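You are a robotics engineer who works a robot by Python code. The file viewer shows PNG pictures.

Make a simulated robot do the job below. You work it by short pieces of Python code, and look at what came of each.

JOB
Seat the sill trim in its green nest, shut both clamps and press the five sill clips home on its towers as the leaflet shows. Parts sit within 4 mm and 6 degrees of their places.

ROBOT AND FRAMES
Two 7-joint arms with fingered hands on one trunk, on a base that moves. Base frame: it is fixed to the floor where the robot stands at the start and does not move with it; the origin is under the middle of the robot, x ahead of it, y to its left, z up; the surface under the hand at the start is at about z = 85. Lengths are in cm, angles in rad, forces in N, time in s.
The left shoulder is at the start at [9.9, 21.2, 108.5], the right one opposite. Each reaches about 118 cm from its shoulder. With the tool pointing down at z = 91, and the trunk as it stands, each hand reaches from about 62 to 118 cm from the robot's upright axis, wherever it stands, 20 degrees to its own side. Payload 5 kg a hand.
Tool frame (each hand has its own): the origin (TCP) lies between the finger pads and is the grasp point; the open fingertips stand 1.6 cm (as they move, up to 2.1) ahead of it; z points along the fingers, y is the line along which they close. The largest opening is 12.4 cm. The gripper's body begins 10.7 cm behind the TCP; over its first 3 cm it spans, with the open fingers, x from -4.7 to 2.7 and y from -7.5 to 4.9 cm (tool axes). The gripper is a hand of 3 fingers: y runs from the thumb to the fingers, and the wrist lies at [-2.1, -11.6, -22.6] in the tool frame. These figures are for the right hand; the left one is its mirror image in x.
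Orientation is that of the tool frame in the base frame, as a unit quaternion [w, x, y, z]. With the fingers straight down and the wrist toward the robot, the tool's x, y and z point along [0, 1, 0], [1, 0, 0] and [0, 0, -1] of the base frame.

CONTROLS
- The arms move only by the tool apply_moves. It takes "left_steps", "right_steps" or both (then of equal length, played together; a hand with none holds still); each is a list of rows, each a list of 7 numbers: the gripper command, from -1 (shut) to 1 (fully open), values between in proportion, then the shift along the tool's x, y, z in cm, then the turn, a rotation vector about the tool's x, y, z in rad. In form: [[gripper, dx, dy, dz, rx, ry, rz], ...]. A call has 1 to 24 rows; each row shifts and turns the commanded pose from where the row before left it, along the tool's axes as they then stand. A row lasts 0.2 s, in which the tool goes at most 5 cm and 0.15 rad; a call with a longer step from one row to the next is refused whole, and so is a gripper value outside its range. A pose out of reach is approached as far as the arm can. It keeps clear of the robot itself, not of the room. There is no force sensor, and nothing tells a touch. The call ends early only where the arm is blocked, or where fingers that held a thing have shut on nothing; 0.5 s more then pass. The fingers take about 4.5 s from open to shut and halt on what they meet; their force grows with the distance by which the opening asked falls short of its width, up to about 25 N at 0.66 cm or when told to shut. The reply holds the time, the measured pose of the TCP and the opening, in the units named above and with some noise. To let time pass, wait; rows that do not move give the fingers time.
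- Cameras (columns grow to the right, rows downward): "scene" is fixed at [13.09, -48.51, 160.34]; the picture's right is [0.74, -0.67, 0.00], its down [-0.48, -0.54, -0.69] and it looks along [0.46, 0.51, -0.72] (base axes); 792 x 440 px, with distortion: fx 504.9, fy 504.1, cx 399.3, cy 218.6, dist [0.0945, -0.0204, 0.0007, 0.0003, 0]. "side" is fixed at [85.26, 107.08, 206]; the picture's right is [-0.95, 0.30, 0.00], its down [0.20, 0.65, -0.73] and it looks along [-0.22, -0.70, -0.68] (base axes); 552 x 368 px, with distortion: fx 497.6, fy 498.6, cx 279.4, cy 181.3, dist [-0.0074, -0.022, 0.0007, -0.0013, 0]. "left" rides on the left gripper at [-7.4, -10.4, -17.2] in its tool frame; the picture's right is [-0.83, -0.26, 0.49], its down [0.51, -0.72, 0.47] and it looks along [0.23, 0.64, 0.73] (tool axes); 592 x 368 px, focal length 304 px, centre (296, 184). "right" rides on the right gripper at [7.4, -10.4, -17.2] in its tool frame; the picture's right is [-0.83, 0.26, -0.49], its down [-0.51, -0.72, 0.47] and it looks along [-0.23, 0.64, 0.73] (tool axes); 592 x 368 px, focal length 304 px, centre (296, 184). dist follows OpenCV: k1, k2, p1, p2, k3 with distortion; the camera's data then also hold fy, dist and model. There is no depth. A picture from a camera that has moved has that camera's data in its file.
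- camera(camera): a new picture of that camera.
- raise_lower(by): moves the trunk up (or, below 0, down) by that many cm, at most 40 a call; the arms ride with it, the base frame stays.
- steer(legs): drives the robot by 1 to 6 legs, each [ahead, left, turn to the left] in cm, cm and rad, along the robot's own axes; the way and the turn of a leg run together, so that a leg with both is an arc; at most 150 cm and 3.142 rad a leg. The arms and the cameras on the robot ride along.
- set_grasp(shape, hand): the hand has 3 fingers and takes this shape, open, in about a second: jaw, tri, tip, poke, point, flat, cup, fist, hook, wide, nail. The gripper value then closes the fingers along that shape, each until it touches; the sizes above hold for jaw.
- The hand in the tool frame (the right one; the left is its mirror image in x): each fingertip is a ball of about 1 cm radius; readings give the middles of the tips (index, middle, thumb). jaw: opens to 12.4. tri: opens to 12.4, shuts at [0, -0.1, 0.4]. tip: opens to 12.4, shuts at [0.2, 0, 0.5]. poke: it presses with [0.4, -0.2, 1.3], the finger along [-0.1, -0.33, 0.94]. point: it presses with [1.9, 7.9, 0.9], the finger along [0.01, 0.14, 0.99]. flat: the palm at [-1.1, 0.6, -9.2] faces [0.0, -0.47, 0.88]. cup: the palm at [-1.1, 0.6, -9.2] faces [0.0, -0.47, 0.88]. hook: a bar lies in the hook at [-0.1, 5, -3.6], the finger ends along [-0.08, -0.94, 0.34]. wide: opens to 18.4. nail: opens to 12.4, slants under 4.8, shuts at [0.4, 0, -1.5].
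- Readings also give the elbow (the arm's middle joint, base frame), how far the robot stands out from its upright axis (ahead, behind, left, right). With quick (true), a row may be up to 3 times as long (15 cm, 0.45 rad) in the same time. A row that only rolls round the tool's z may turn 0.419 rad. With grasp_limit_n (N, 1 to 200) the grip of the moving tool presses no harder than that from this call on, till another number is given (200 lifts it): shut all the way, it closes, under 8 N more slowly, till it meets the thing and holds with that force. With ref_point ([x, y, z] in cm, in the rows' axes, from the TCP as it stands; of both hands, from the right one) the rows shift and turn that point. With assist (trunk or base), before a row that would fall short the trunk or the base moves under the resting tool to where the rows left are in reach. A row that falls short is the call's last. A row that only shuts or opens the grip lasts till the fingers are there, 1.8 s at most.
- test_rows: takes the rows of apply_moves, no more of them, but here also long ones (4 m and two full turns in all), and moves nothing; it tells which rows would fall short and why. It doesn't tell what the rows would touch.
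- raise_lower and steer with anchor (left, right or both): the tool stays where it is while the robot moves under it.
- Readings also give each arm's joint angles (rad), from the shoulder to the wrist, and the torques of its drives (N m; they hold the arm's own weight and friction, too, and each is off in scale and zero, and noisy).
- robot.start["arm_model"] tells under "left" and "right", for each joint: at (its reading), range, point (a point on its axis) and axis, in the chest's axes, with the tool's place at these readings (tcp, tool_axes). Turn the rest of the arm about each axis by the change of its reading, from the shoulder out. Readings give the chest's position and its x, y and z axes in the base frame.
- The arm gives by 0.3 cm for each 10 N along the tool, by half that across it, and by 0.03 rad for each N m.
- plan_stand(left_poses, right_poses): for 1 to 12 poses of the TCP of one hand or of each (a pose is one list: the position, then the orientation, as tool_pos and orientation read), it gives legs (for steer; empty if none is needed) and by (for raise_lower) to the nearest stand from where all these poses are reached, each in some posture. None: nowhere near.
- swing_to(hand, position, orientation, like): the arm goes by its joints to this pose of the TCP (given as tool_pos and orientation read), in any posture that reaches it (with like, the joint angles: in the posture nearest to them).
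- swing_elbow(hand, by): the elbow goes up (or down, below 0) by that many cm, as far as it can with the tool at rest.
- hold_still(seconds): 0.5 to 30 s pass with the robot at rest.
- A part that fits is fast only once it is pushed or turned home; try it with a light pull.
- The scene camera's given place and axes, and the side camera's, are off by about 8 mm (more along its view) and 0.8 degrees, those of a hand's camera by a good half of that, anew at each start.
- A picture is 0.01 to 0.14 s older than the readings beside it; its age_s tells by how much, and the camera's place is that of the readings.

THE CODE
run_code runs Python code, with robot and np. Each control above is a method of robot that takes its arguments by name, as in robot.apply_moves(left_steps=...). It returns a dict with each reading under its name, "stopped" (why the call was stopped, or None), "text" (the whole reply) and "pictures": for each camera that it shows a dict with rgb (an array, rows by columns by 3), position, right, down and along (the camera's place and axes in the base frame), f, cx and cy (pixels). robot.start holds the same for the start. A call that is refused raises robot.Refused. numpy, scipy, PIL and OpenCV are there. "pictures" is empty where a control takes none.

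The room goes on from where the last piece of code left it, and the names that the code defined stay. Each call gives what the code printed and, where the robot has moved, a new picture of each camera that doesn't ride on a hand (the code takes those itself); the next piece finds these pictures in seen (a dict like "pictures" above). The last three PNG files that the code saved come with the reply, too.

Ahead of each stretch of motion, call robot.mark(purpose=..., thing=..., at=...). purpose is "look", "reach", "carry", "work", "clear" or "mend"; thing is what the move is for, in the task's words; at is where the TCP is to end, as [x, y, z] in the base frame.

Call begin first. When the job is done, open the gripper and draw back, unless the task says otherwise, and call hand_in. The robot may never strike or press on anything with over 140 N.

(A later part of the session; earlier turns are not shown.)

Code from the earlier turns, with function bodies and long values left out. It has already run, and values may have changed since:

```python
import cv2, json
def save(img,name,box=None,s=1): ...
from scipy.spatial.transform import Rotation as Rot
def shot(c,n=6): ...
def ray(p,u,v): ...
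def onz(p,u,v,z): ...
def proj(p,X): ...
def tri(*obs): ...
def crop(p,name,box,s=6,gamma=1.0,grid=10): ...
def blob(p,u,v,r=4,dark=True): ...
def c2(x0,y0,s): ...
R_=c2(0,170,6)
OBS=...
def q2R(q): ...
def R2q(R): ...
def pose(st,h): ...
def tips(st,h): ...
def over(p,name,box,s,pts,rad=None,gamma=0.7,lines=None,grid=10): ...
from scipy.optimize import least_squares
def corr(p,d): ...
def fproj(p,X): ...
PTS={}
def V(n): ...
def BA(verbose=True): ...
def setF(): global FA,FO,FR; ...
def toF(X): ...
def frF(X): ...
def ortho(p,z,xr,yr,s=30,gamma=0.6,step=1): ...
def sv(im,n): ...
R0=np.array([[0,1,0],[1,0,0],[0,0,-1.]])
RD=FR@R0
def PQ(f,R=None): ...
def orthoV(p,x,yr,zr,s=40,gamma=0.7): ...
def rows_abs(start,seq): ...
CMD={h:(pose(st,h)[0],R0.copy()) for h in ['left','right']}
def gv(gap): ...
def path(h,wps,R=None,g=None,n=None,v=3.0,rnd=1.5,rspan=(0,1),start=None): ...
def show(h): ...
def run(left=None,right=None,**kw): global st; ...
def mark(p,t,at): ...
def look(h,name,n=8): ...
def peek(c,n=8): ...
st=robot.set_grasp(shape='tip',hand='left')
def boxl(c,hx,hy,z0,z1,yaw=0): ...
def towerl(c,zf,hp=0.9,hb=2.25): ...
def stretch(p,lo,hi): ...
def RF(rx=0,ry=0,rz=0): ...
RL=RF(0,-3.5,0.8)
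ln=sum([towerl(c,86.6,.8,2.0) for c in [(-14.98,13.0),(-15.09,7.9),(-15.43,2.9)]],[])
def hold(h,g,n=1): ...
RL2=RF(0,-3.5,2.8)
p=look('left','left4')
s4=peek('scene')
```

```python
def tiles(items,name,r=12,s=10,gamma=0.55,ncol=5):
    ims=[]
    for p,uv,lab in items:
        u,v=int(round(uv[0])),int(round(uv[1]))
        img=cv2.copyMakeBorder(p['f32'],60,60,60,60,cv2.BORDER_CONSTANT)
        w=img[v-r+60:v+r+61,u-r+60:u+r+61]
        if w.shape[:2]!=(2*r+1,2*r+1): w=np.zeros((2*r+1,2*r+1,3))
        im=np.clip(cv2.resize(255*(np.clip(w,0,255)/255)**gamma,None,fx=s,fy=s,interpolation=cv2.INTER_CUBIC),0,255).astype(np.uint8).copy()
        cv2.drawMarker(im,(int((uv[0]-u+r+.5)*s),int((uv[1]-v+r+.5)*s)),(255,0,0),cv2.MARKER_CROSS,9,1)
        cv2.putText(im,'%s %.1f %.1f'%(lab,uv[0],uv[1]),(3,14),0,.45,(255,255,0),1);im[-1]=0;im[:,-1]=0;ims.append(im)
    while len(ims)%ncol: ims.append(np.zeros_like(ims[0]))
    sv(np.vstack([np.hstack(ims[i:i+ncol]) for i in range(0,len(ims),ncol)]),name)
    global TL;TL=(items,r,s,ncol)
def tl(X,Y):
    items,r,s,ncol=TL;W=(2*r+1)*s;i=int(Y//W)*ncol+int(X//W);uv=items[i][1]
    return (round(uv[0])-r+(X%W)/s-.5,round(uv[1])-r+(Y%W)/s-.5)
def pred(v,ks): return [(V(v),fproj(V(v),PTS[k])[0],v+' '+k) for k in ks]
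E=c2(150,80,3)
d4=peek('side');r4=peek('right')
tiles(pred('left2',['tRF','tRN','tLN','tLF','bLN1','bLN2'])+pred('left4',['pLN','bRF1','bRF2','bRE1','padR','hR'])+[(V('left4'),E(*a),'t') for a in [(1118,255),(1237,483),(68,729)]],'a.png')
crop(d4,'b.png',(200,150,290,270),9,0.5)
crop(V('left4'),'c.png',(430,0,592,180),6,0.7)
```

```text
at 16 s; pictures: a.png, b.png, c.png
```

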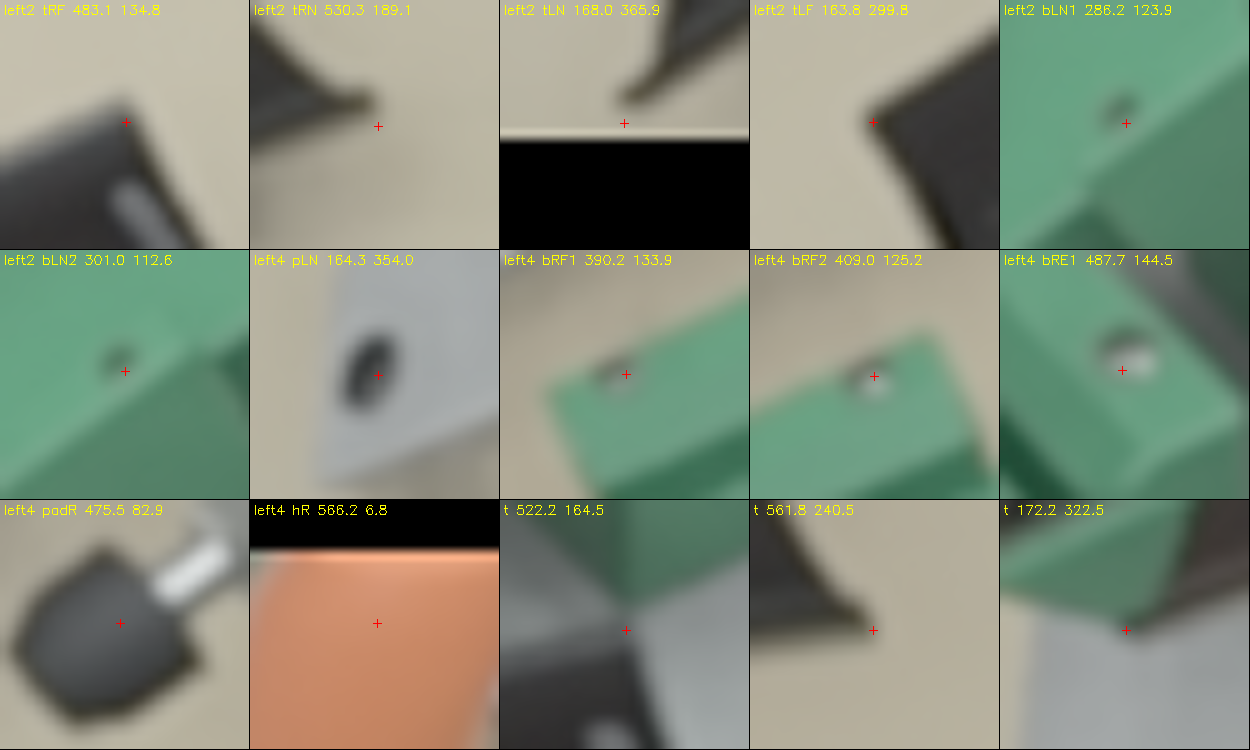

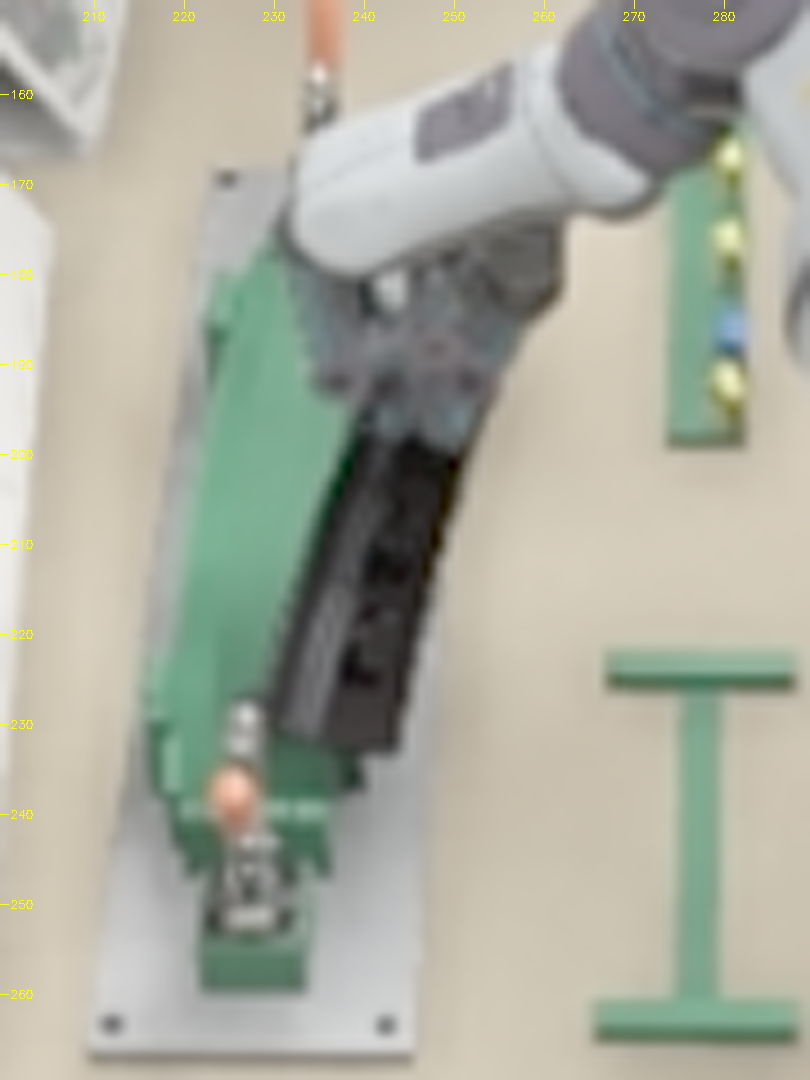

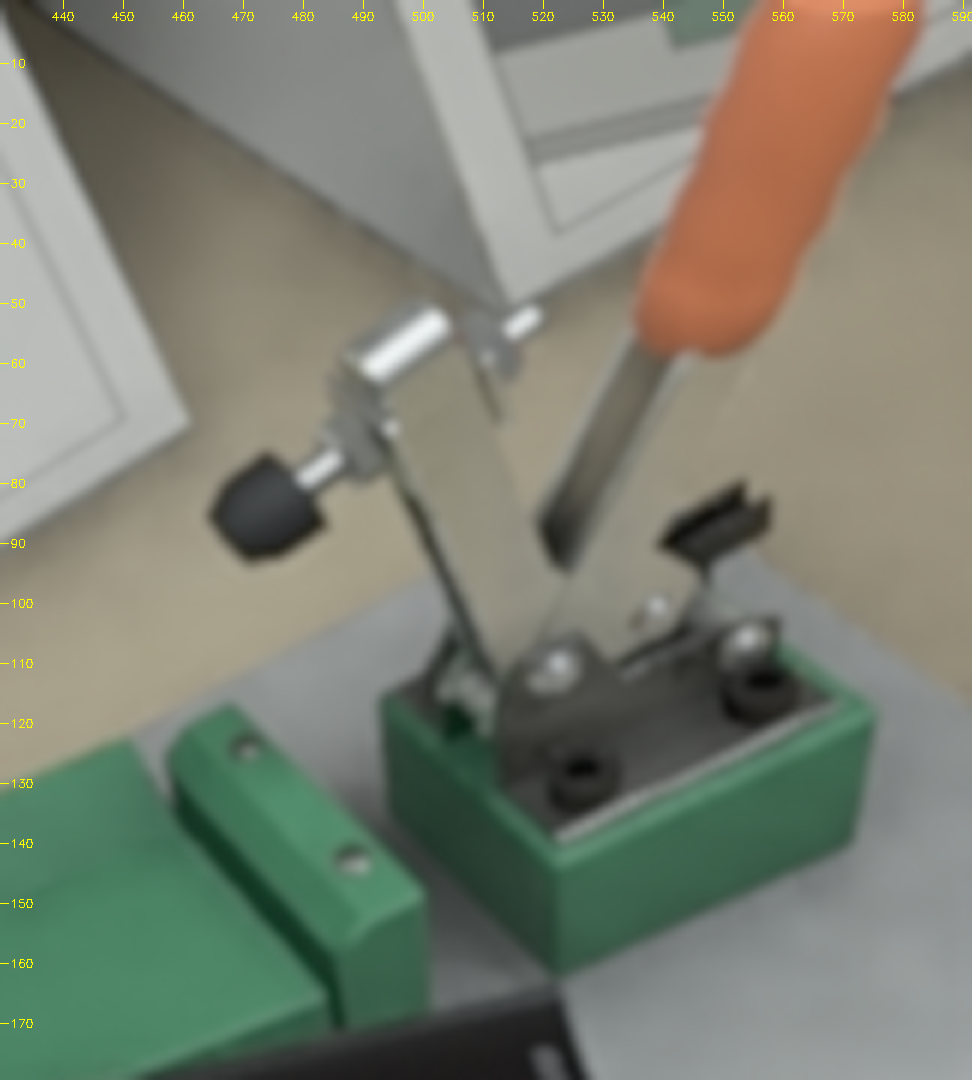

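```python
for k,a in {'tRF':(126,96),'tRN':(382,108),'tLN':(615,106),'tLF':(860,113),'bLN1':(1122,110),'bLN2':(120,362)}.items(): OBS[k]['left2']=tl(*a)
for k,a in {'pLN':(370,373),'bRF1':(620,378),'bRF2':(871,379),'bRE1':(1128,353)}.items(): OBS[k]['left4']=tl(*a)
o4=[tl(633,622),tl(877,638),tl(1124,638)]
BA(False);setF();print(FO,np.degrees(FA))
for k in PTS: print(k,toF(PTS[k]))
TC=np.array([-14.95,13.05,88.5])
TM={k:toF(PTS[k])-TC for k in ['tRF','tRN','tLN','tLF']}
def fit_trim(obs,x0):
    def res(x):
        R=Rot.from_rotvec(x[3:]).as_matrix()
        return np.concatenate([fproj(p,frF(R@TM[k]+x[:3]))[0]-uv for p,k,uv in obs])
    s=least_squares(res,np.r_[x0,0,0,0]);print('trim at',s.x[:3],'rot',np.degrees(s.x[3:]),'res',s.fun.round(1));return s.x
G=c2(370,150,7);H=c2(200,150,9)
s4=corr(s4,np.zeros(6));s4=dict(V('scene'),f32=s4['f32']);d4=dict(V('side'),f32=d4['f32'])
x=fit_trim([(V('left4'),'tRF',o4[0]),(V('left4'),'tRN',o4[1]),(V('left4'),'tLN',o4[2]),(s4,'tRF',G(671,873)),(s4,'tRN',G(503,930)),(d4,'tLN',H(398,755)),(d4,'tLF',H(263,728))],[-5,0,93.7])
```

```text
cost 17.419764167260006
scene [ 0.83  0.8  -1.2 ] [-0.69 -0.12  0.  ]
side [0.09 0.01 0.9 ] [0.5  0.13 0.17]
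left [-0.02 -0.04  0.2 ] [-0.16 -0.39 -0.6 ]
right [-0.35  0.11  0.17] [-0.02  0.07  0.05]
[64.42 -8.84  0.  ] -18.250897147827665
pLN [-4.6  21.59 86.03]
pLF [ 4.6  21.6  86.03]
pRN [ -4.61 -21.59  86.04]
pRF [  4.61 -21.61  86.03]
hL [-0.04 20.36 96.42]
hR [  0.02 -20.34  96.38]
padL [-0.17 14.88 94.68]
padR [ -0.13 -15.01  94.72]
bRN1 [-2.49 -9.12 89.42]
bRN2 [ -2.61 -10.81  89.42]
bRF1 [ 3.67 -9.27 90.4 ]
bRF2 [  3.49 -10.94  90.41]
bRE1 [ -1.02 -14.91  89.35]
bLN1 [-2.86 10.7  89.33]
bLN2 [-2.74  9.01 89.37]
bLF1 [ 3.93 10.84 90.3 ]
bLF2 [ 4.02  9.2  90.34]
tRF [-13.33  -0.98  87.86]
tRN [-17.29  -1.11  86.49]
tLN [-17.73  27.13  86.61]
tLF [-12.7   26.97  87.7 ]
leafBL [ 9.1  22.78 85.43]
leafBR [ 11.65 -19.12  85.43]
c1 [-15.94  -7.99  87.84]
c2 [-16.05 -11.    87.84]
c3 [-15.84 -16.24  87.84]
c4 [-15.85 -21.41  87.84]
trim at [-4.97  0.2  93.83] rot [ -2.18   1.98 -12.01] res [-0.8  1.   0.8 -0.6  0.2  0.   0.  -1.   0.3  0.2  0.1  0.4 -0.9 -1.7]
at 16 s; pictures: none, as the robot has not moved
```

```python
J=c2(430,0,6)
print('nest RN',toF(tri((V('left4'),*J(326,990)),(V('right0'),*R_(322,618)))[0]))
print('nest RF',toF(tri((V('left4'),*J(128,740)),(V('right0'),*R_(586,425)))[0]))
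def onx(p,uv,x):
    o=toF(p['position']);r=ray(p,*uv)@FR;return o+r*(x-o[0])/r[0]
for n,a,xx in [('pivot',(556,668),-.5),('pin2',(655,610),-.4),('pin3',(743,642),-.5),('gripbase',(708,305),0),('grip',(835,5),0)]: print(n,onx(V('left4'),J(*a),xx))
def retarget(h,x,goal,Rg=np.eye(3)):
    dR=FR@Rg@Rot.from_rotvec(x[3:]).as_matrix().T@FR.T
    p,R=CMD[h];return frF(goal)+dR@(p-frF(x[:3])),dR@R
TG=TC+[15.38,-13.0,2.0]
pg,Rg=retarget('left',x,TG+[0,0,2.2]);print(toF(pg))
run(left=path('left',[pg+[0,0,1.0]-FR[:,0]*1.0,pg],Rg,n=9,rspan=(0,.8)))
p=look('left','left5');s5=peek('scene');d5=peek('side');r5=look('right','right5')
crop(p,'a.png',(140,80,592,368),3,0.5,20)
crop(s5,'b.png',(390,150,540,310),7,0.45)
crop(r5,'c.png',(0,130,190,320),5,0.5)
```

```text
nest RN [ -1.92 -13.97  88.37]
nest RF [  2.64 -13.98  89.09]
pivot [ -0.5  -17.65  90.28]
pin2 [ -0.4  -18.82  90.29]
pin3 [ -0.5  -19.8   89.08]
gripbase [  0.   -19.47  93.97]
grip [  0.   -20.41  96.66]
[ 0.39  0.18 93.08]
left t 18.0 F [ 0.3   0.09 93.1 ] err [-0.09 -0.09  0.02] rot [-0.22  0.01  0.04] gap 0.01 stop None
  tips [[-0.33, 0.56, 0.5], [1.32, -0.29, -7.1], [0.0, -0.78, 0.22]] F [[0.97, -0.06, 92.65], [-0.95, 0.93, 100.17], [-0.43, -0.1, 92.8]] tq [47.09, -0.63, 22.72, 2.43, -1.19, 1.12, 0.03]
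at 18 s; pictures: scene, side, a.png, b.png, c.png
```

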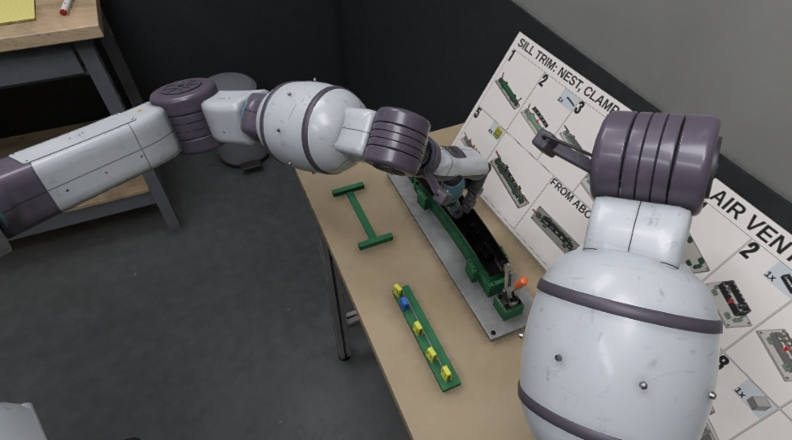

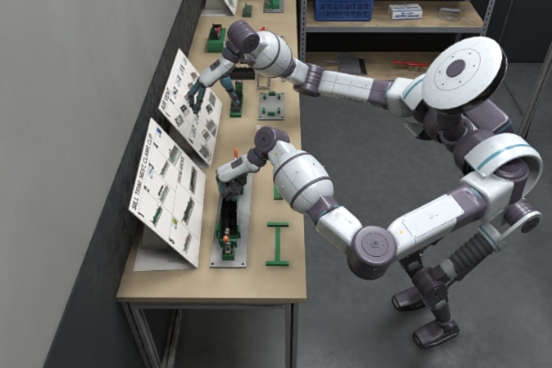

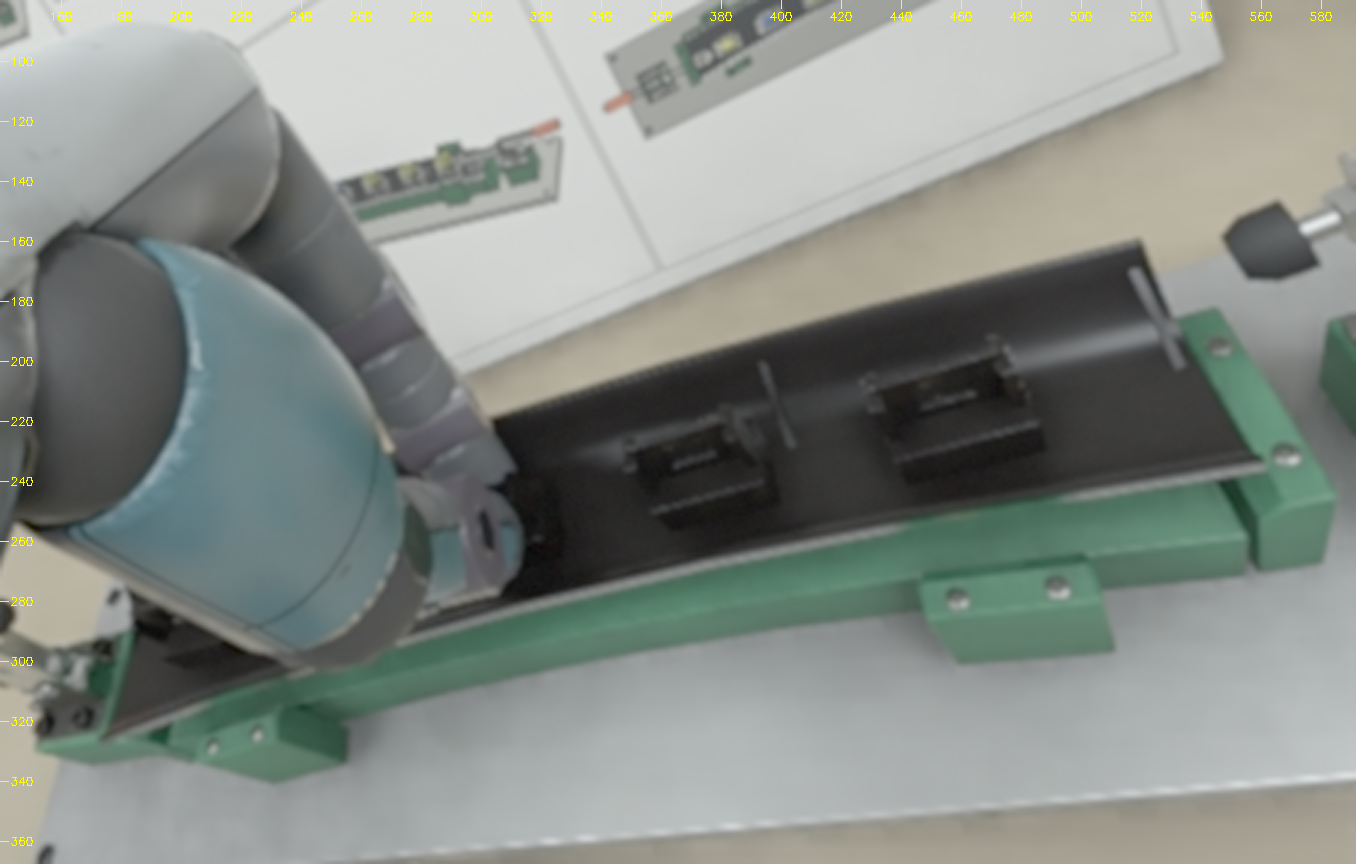

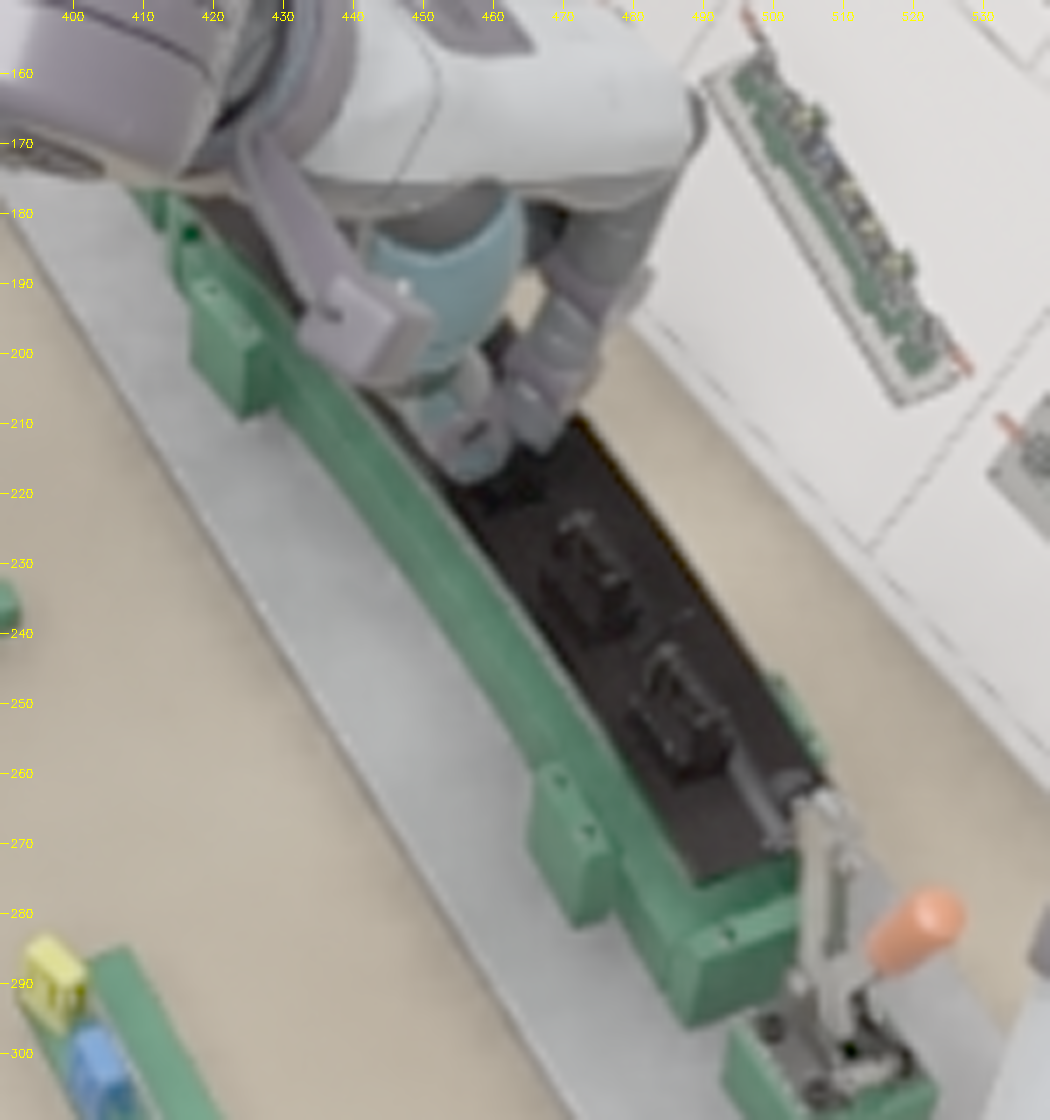

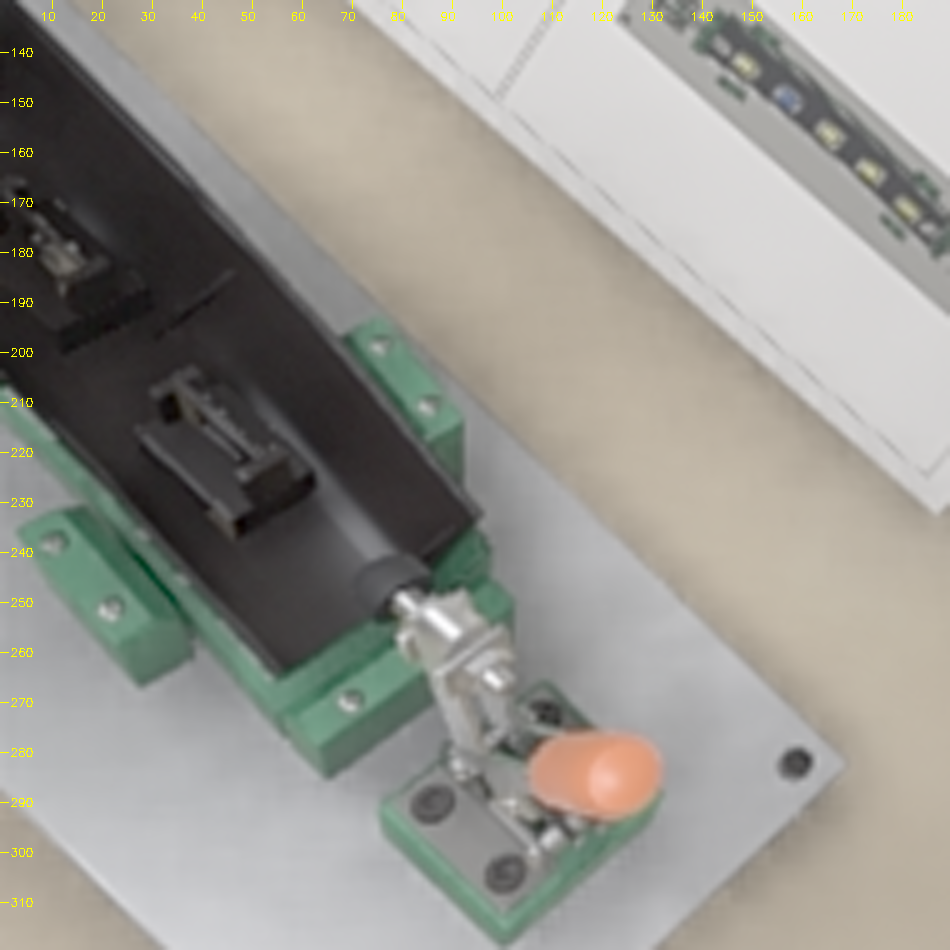

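```python
E5=c2(140,80,3);K5=c2(0,130,5);G5=c2(390,150,7)
for k,a in {'bRN1':(958,600),'bRN2':(1057,587),'bRE1':(1286,455),'bLN1':(213,747),'bLN2':(258,734),'pLF':(114,597)}.items(): OBS[k]['left5']=E5(*a)
OBS['bRE2']={'left5':E5(1220,347),'left4':J(247,747)}
for k,a in {'bRN1':(54,543),'bRN2':(112,609),'bRE1':(351,700),'bRF1':(380,344),'bRF2':(429,405),'pRF':(796,763)}.items(): OBS[k]['right5']=K5(*a)
BA(False)
for k in PTS:
    if k[0] in 'bt': print(k,toF(PTS[k]))
TM={k:toF(PTS[k])-TC for k in ['tRF','tRN','tLN','tLF']}
s5=dict(V('scene'),f32=s5['f32'])
ob=[(V('left5'),'tRF',E5(1141,237)),(V('left5'),'tRN',E5(1270,468)),(V('left5'),'tLN',E5(102,742)),(V('right5'),'tRF',K5(487,515)),(V('right5'),'tRN',K5(275,678)),(s5,'tRN',G5(700,888))]
tiles([(p,uv,k) for p,k,uv in ob],'a.png',ncol=3)
x=fit_trim(ob,[0,0,93])
for k in TM: print(k,Rot.from_rotvec(x[3:]).apply(TM[k])+x[:3])
sv(np.vstack([ortho(V('left5'),88.4,(-5,5),(-17,17),40,0.6),ortho(V('left5'),90.7,(-5,5),(-17,17),40,0.6)]),'b.png')
```

```text
cost 21.245593042749746
scene [ 0.81  0.77 -1.12] [-0.7  -0.13  0.02]
side [ 0.01 -0.02  1.02] [0.5  0.17 0.14]
left [-0.01 -0.11  0.18] [-0.29 -0.4  -0.54]
right [-0.37  0.1   0.05] [-0.04  0.02  0.1 ]
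bRN1 [-2.56 -9.09 89.42]
bRN2 [ -2.65 -10.77  89.42]
bRF1 [ 3.6  -9.24 90.45]
bRF2 [  3.42 -10.92  90.45]
bRE1 [ -1.08 -14.87  89.4 ]
bLN1 [-2.98 10.67 89.39]
bLN2 [-2.84  8.99 89.4 ]
bLF1 [ 3.86 10.83 90.35]
bLF2 [ 3.95  9.2  90.39]
tRF [-13.39  -0.97  87.92]
tRN [-17.33  -1.1   86.55]
tLN [-17.76  27.11  86.66]
tLF [-12.74  26.94  87.75]
bRE2 [  1.2  -14.85  89.52]
trim at [ 0.33 -0.03 92.69] rot [-1.06  0.99  0.94] res [ 0.1  1.  -0.  -1.6 -0.  -0.3 -2.1 -0.   1.2  1.  -0.7 -0.3]
tRF [  2.11 -14.04  92.34]
tRN [ -1.85 -14.26  91.05]
tLN [-2.75 13.94 90.65]
tLF [ 2.29 13.88 91.65]
at 18 s; pictures: a.png, b.png
```

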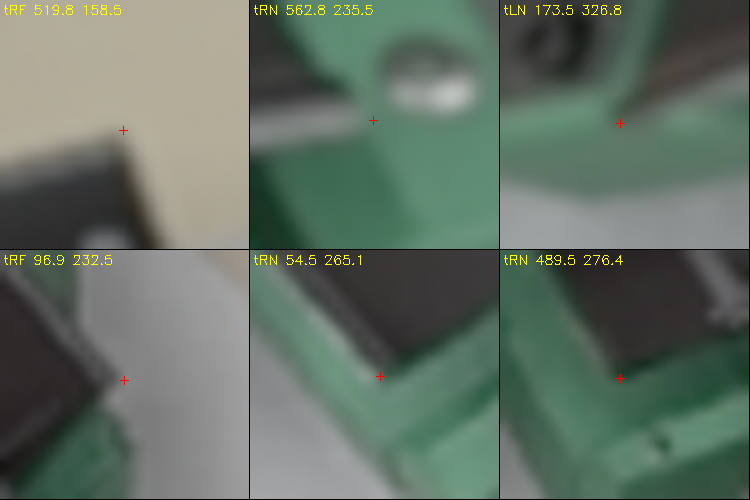

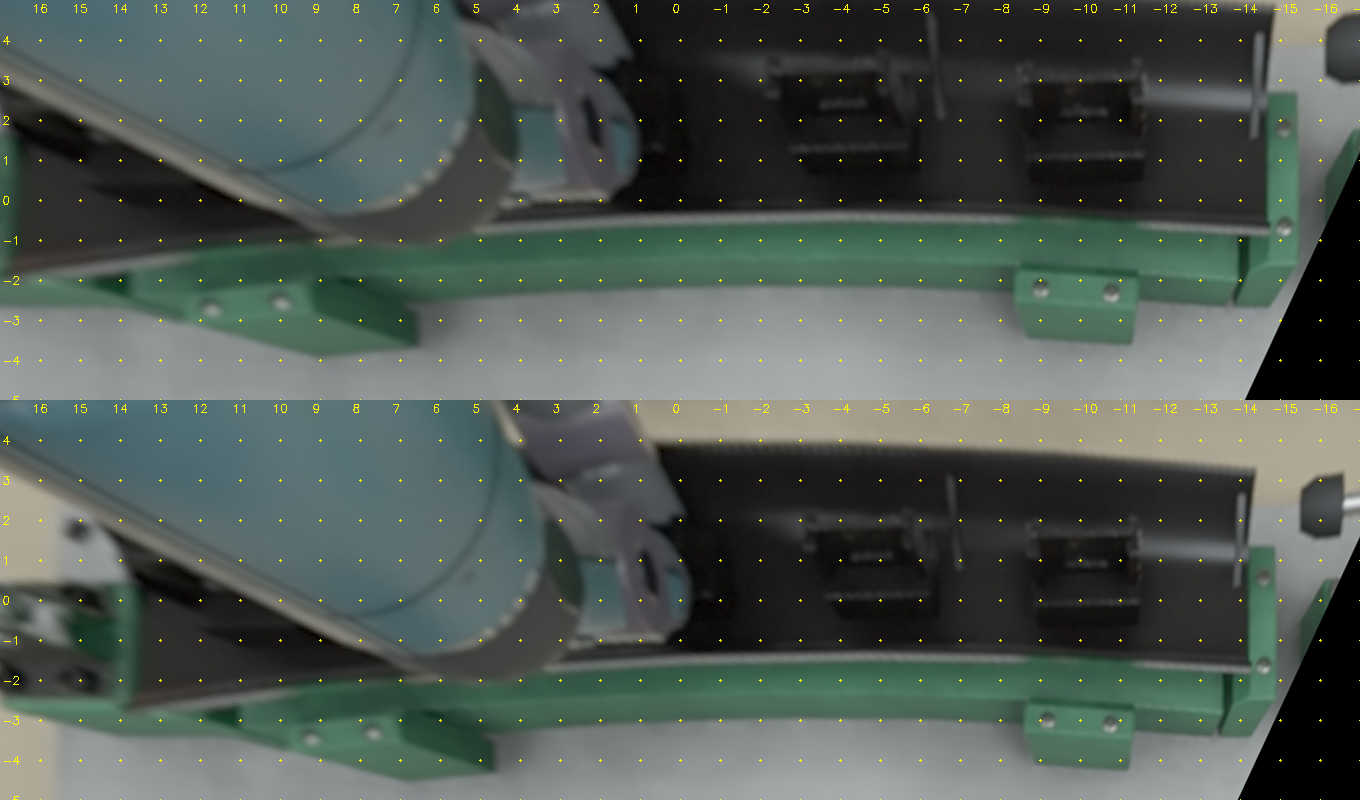

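```python
pg,Rg=retarget('left',x,np.array([0.42,0.08,90.42]))
mark('carry','sill trim',pg)
run(left=path('left',[pg+[0,0,1.5],pg],Rg,n=7,rspan=(0,.4),rnd=.2))
p=look('left','left6');s6=peek('scene');r6=look('right','right6')
crop(p,'a.png',(140,80,592,368),3,0.5,20)
crop(s6,'b.png',(390,150,540,310),7,0.45)
crop(r6,'c.png',(0,130,190,320),5,0.5)
```

```text
left t 19.6 F [ 0.48  0.12 90.87] err [-0.   -0.17  0.06] rot [-0.36  0.03  0.02] gap 0.01 stop None
  tips [[-0.33, 0.56, 0.5], [1.32, -0.29, -7.1], [0.0, -0.78, 0.22]] F [[1.15, -0.04, 90.43], [-0.88, 0.86, 97.93], [-0.25, -0.05, 90.56]] tq [46.92, -1.77, 22.54, 1.84, -1.0, 0.96, -0.04]
at 20 s; pictures: scene, side, a.png, b.png, c.png
```

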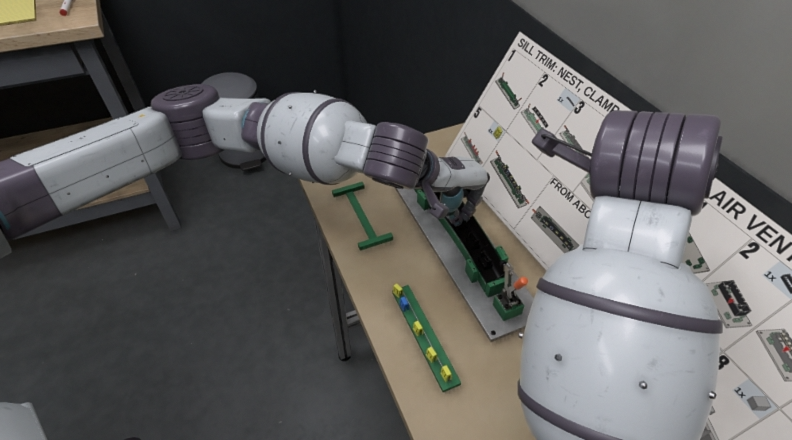

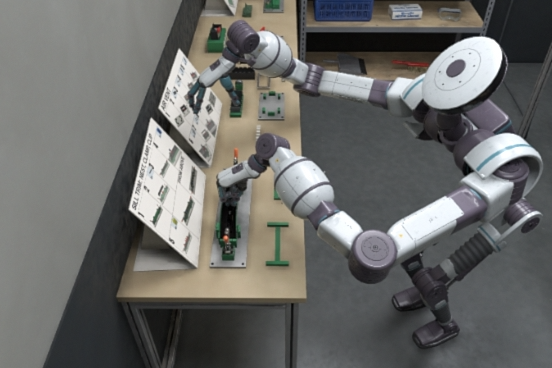

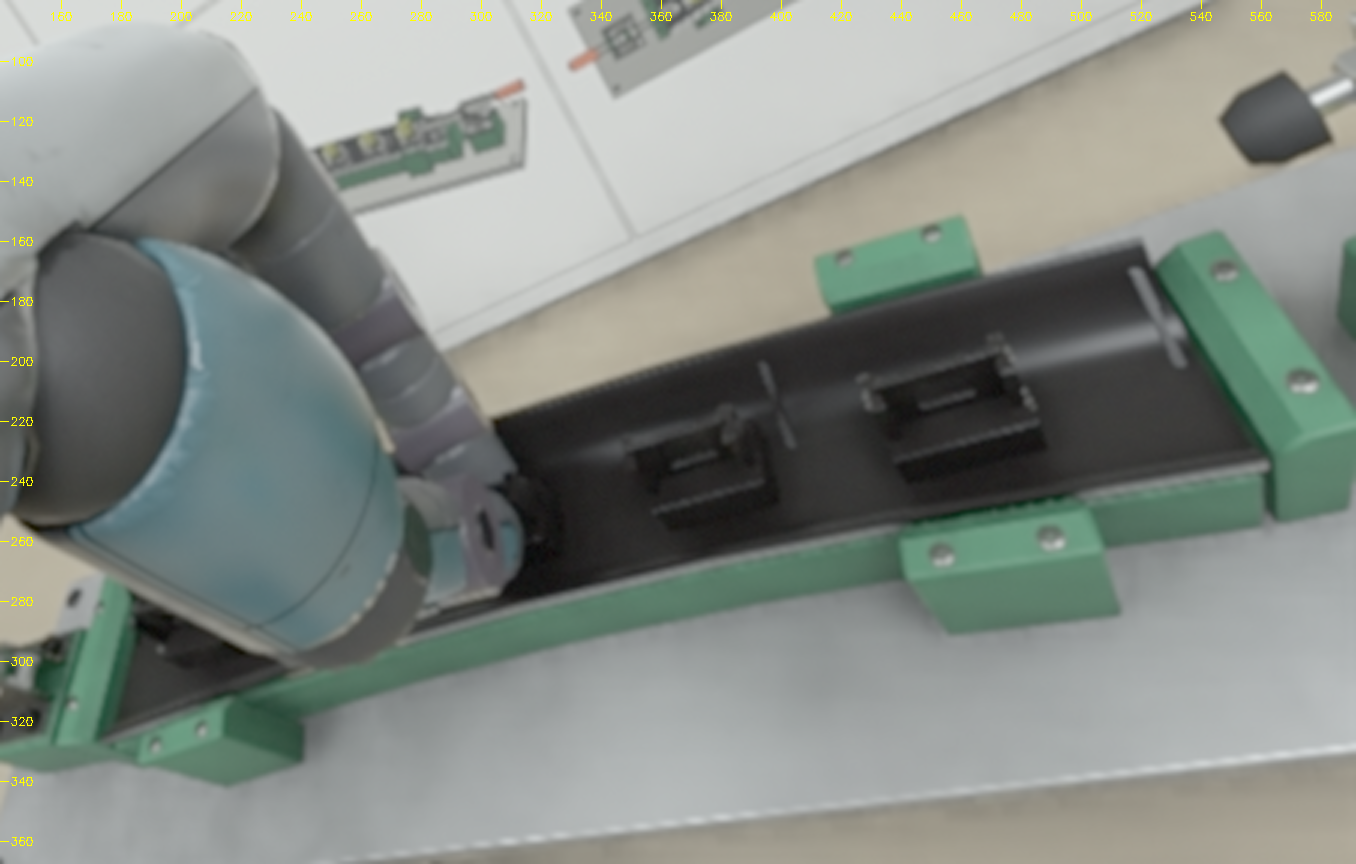

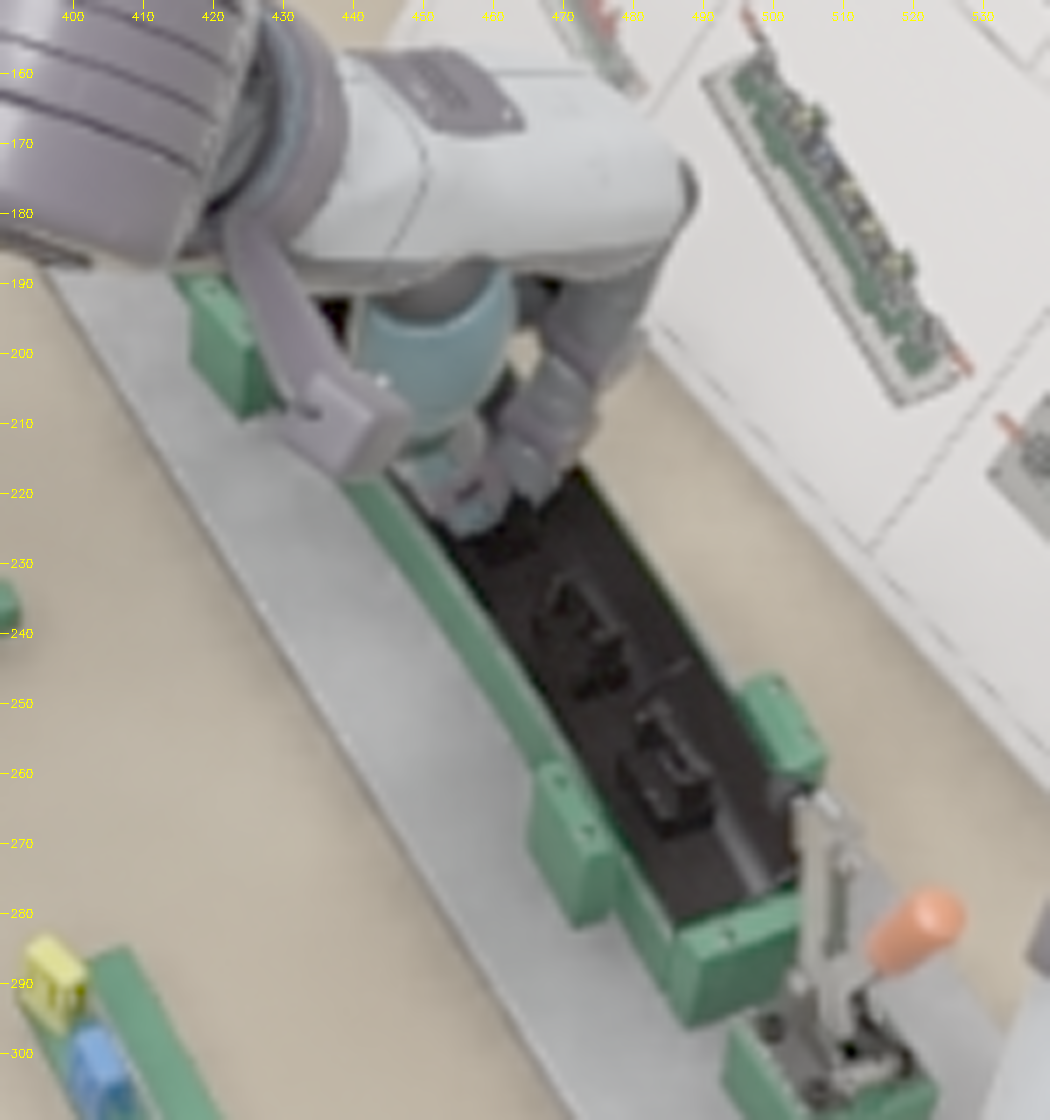

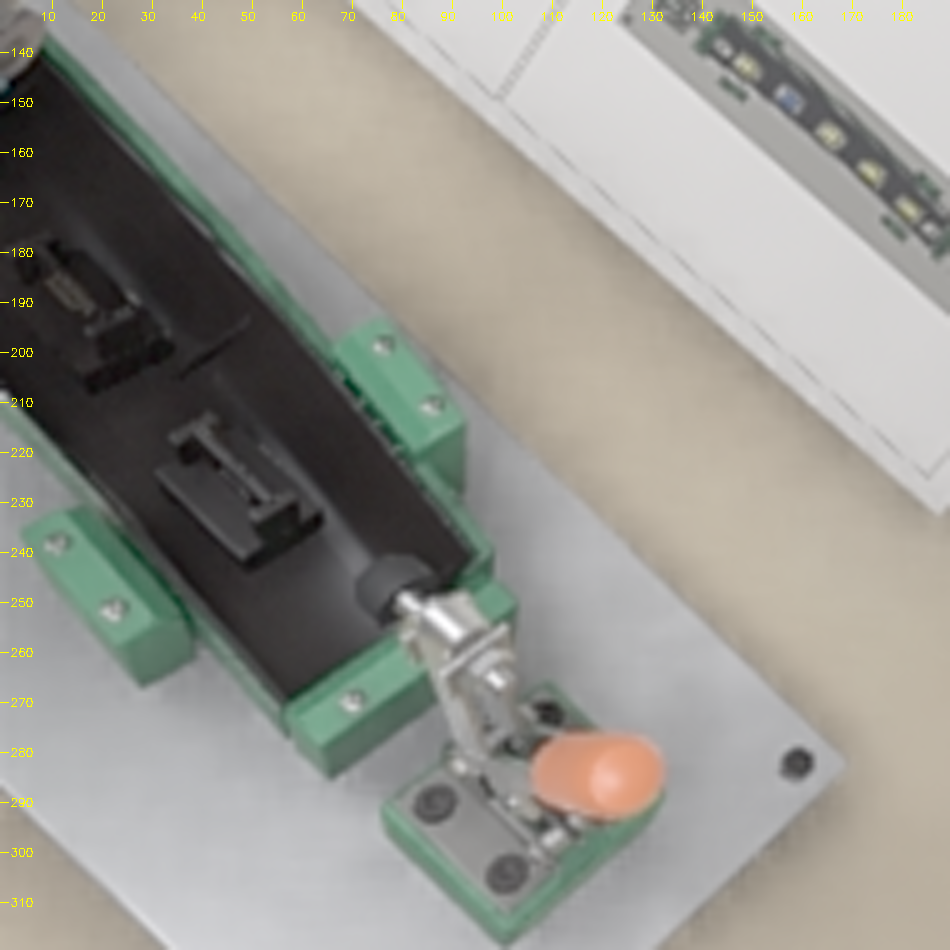

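```python
for n,a in [('spindle',(540,310)),('armtop',(438,312))]: print(n,onx(V('left4'),J(*a),0))
mark('clear','sill trim',frF((0.45,0.3,94)))
p0,Rc=CMD['left']
run(left=[(-1,p0-[0,0,.12],Rc),(gv(1.2),p0-[0,0,.12],Rc)])
run(left=path('left',[p0+[0,0,3]],n=4))
mark('reach','clamps',frF((0,-18.4,99.5)))
st=robot.set_grasp(shape='tip',hand='right')
run(left=path('left',[frF((0,7,101)),frF((0,17,101.5)),frF((0.05,18.5,99.5))],RD,-1,n=22),
    right=path('right',[frF((0,-18.4,102.5)),frF((0.05,-18.4,99.5))],RD,-1,n=22))
p=look('left','left7');r=look('right','right7')
crop(p,'a.png',(0,0,592,368),2,0.6,50)
crop(r,'b.png',(0,0,592,368),2,0.6,50)
```

```text
spindle [  0.   -17.8   95.08]
armtop [  0.   -16.81  95.75]
left t 21.3 F [ 0.45  0.13 90.63] err [-0.04 -0.16 -0.06] rot [-0.36  0.03  0.02] gap 1.65 stop None
  tips [[-0.14, 1.69, 0.42], [1.39, -0.42, -6.11], [-0.14, -1.83, 0.32]] F [[2.15, 0.41, 90.41], [-0.95, 0.97, 96.69], [-1.25, -0.42, 90.09]] tq [46.1, -0.07, 23.67, 2.31, -1.1, 0.99, 0.14]
left t 22.6 F [ 0.45  0.04 93.73] err [-0.03 -0.24 -0.08] rot [-0.41 -0.07  0.01] gap 1.65 stop None
  tips [[-0.26, 1.63, 0.56], [1.3, -0.45, -5.75], [0.04, -1.73, 0.33]] F [[2.15, 0.21, 93.36], [-0.92, 0.83, 99.43], [-1.19, -0.3, 93.19]] tq [45.67, -1.61, 21.53, 0.83, -1.07, 0.97, 0.02]
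left t 28.4 F [-0.03 18.23 99.56] err [-0.08 -0.27  0.06] rot [-0.25  0.04 -0.09] gap 0.0 stop None
  tips [[-0.39, 0.91, 0.44], [1.29, -0.41, -6.47], [-0.11, -0.77, 0.31]] F [[0.88, 17.83, 99.12], [-0.43, 19.55, 106.02], [-0.8, 18.12, 99.25]] tq [47.05, 0.68, 21.26, 2.2, -0.26, 1.45, 0.03]
right t 28.4 F [  0.06 -18.59  99.51] err [ 0.01 -0.19  0.01] rot [0.   0.   0.07] gap 0.0 stop None
  tips [[0.4, 0.53, 0.49], [-1.26, -0.57, -6.09], [0.01, -1.12, 0.48]] F [[0.59, -18.19, 99.02], [-0.51, -19.85, 105.6], [-1.06, -18.58, 99.03]] tq [26.39, 5.64, 20.07, 1.26, -0.76, -0.98, 0.48]
at 29 s; pictures: scene, side, a.png, b.png
```

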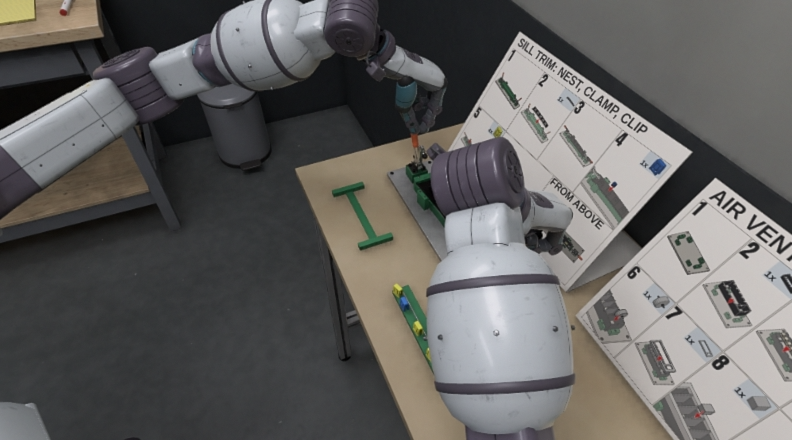

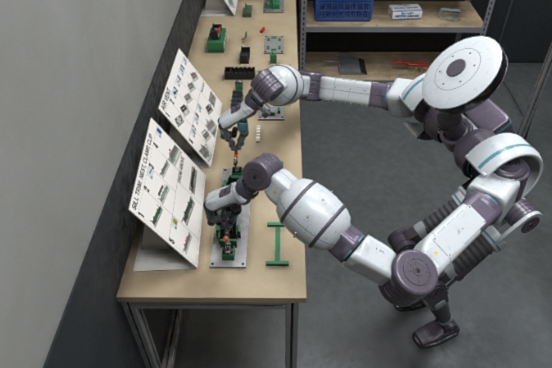

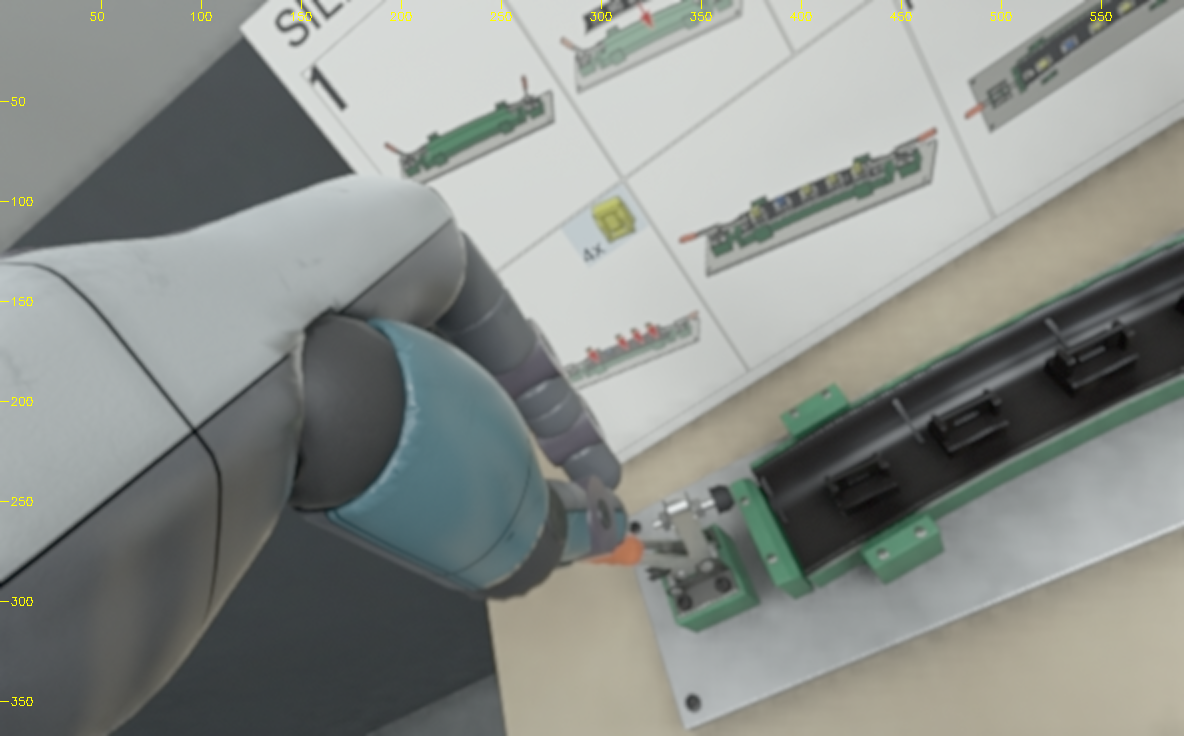

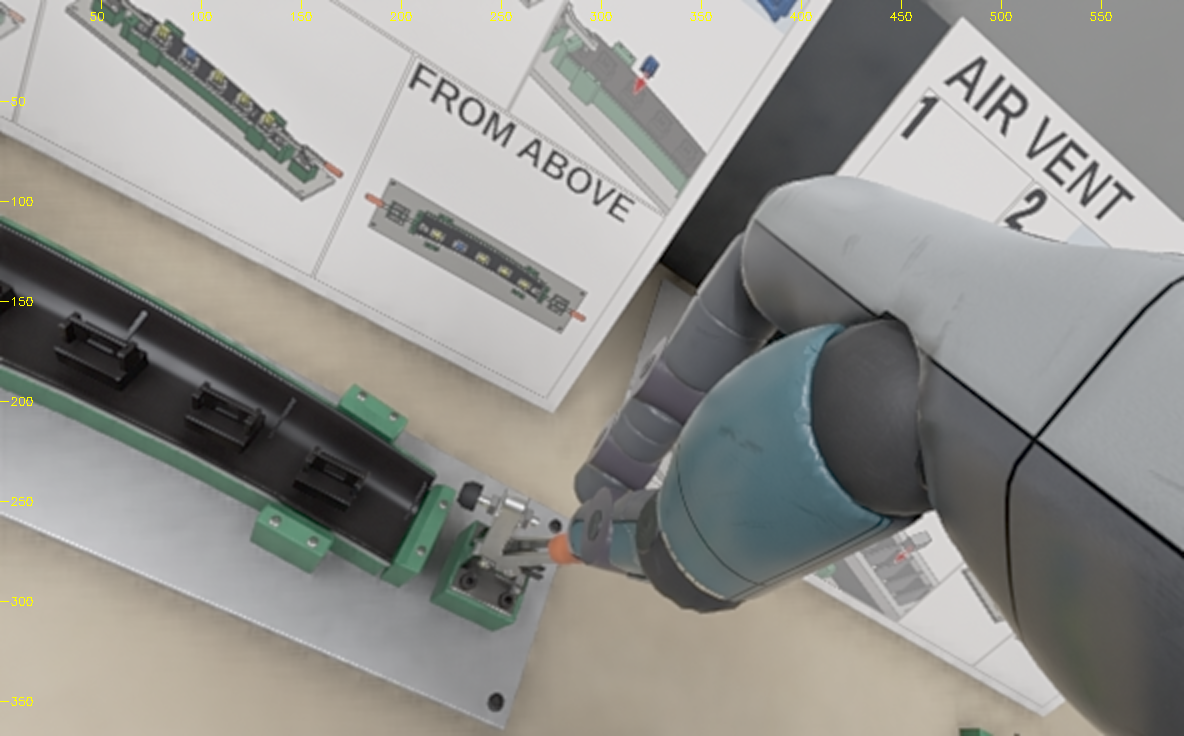

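```python
tiles(pred('left7',['pLN','pLF','bLN1','bLN2','bLF1','bLF2'])+pred('right7',['pRN','pRF','bRN1','bRN2','bRF1','bRF2','bRE1','bRE2']),'a.png')
sv(np.vstack([ortho(V('left7'),89.4,(-4,5),(-16,16),42,0.45),ortho(V('right7'),89.4,(-4,5),(-16,16),42,0.45)]),'b.png')
```

```text
at 29 s; pictures: a.png, b.png
```

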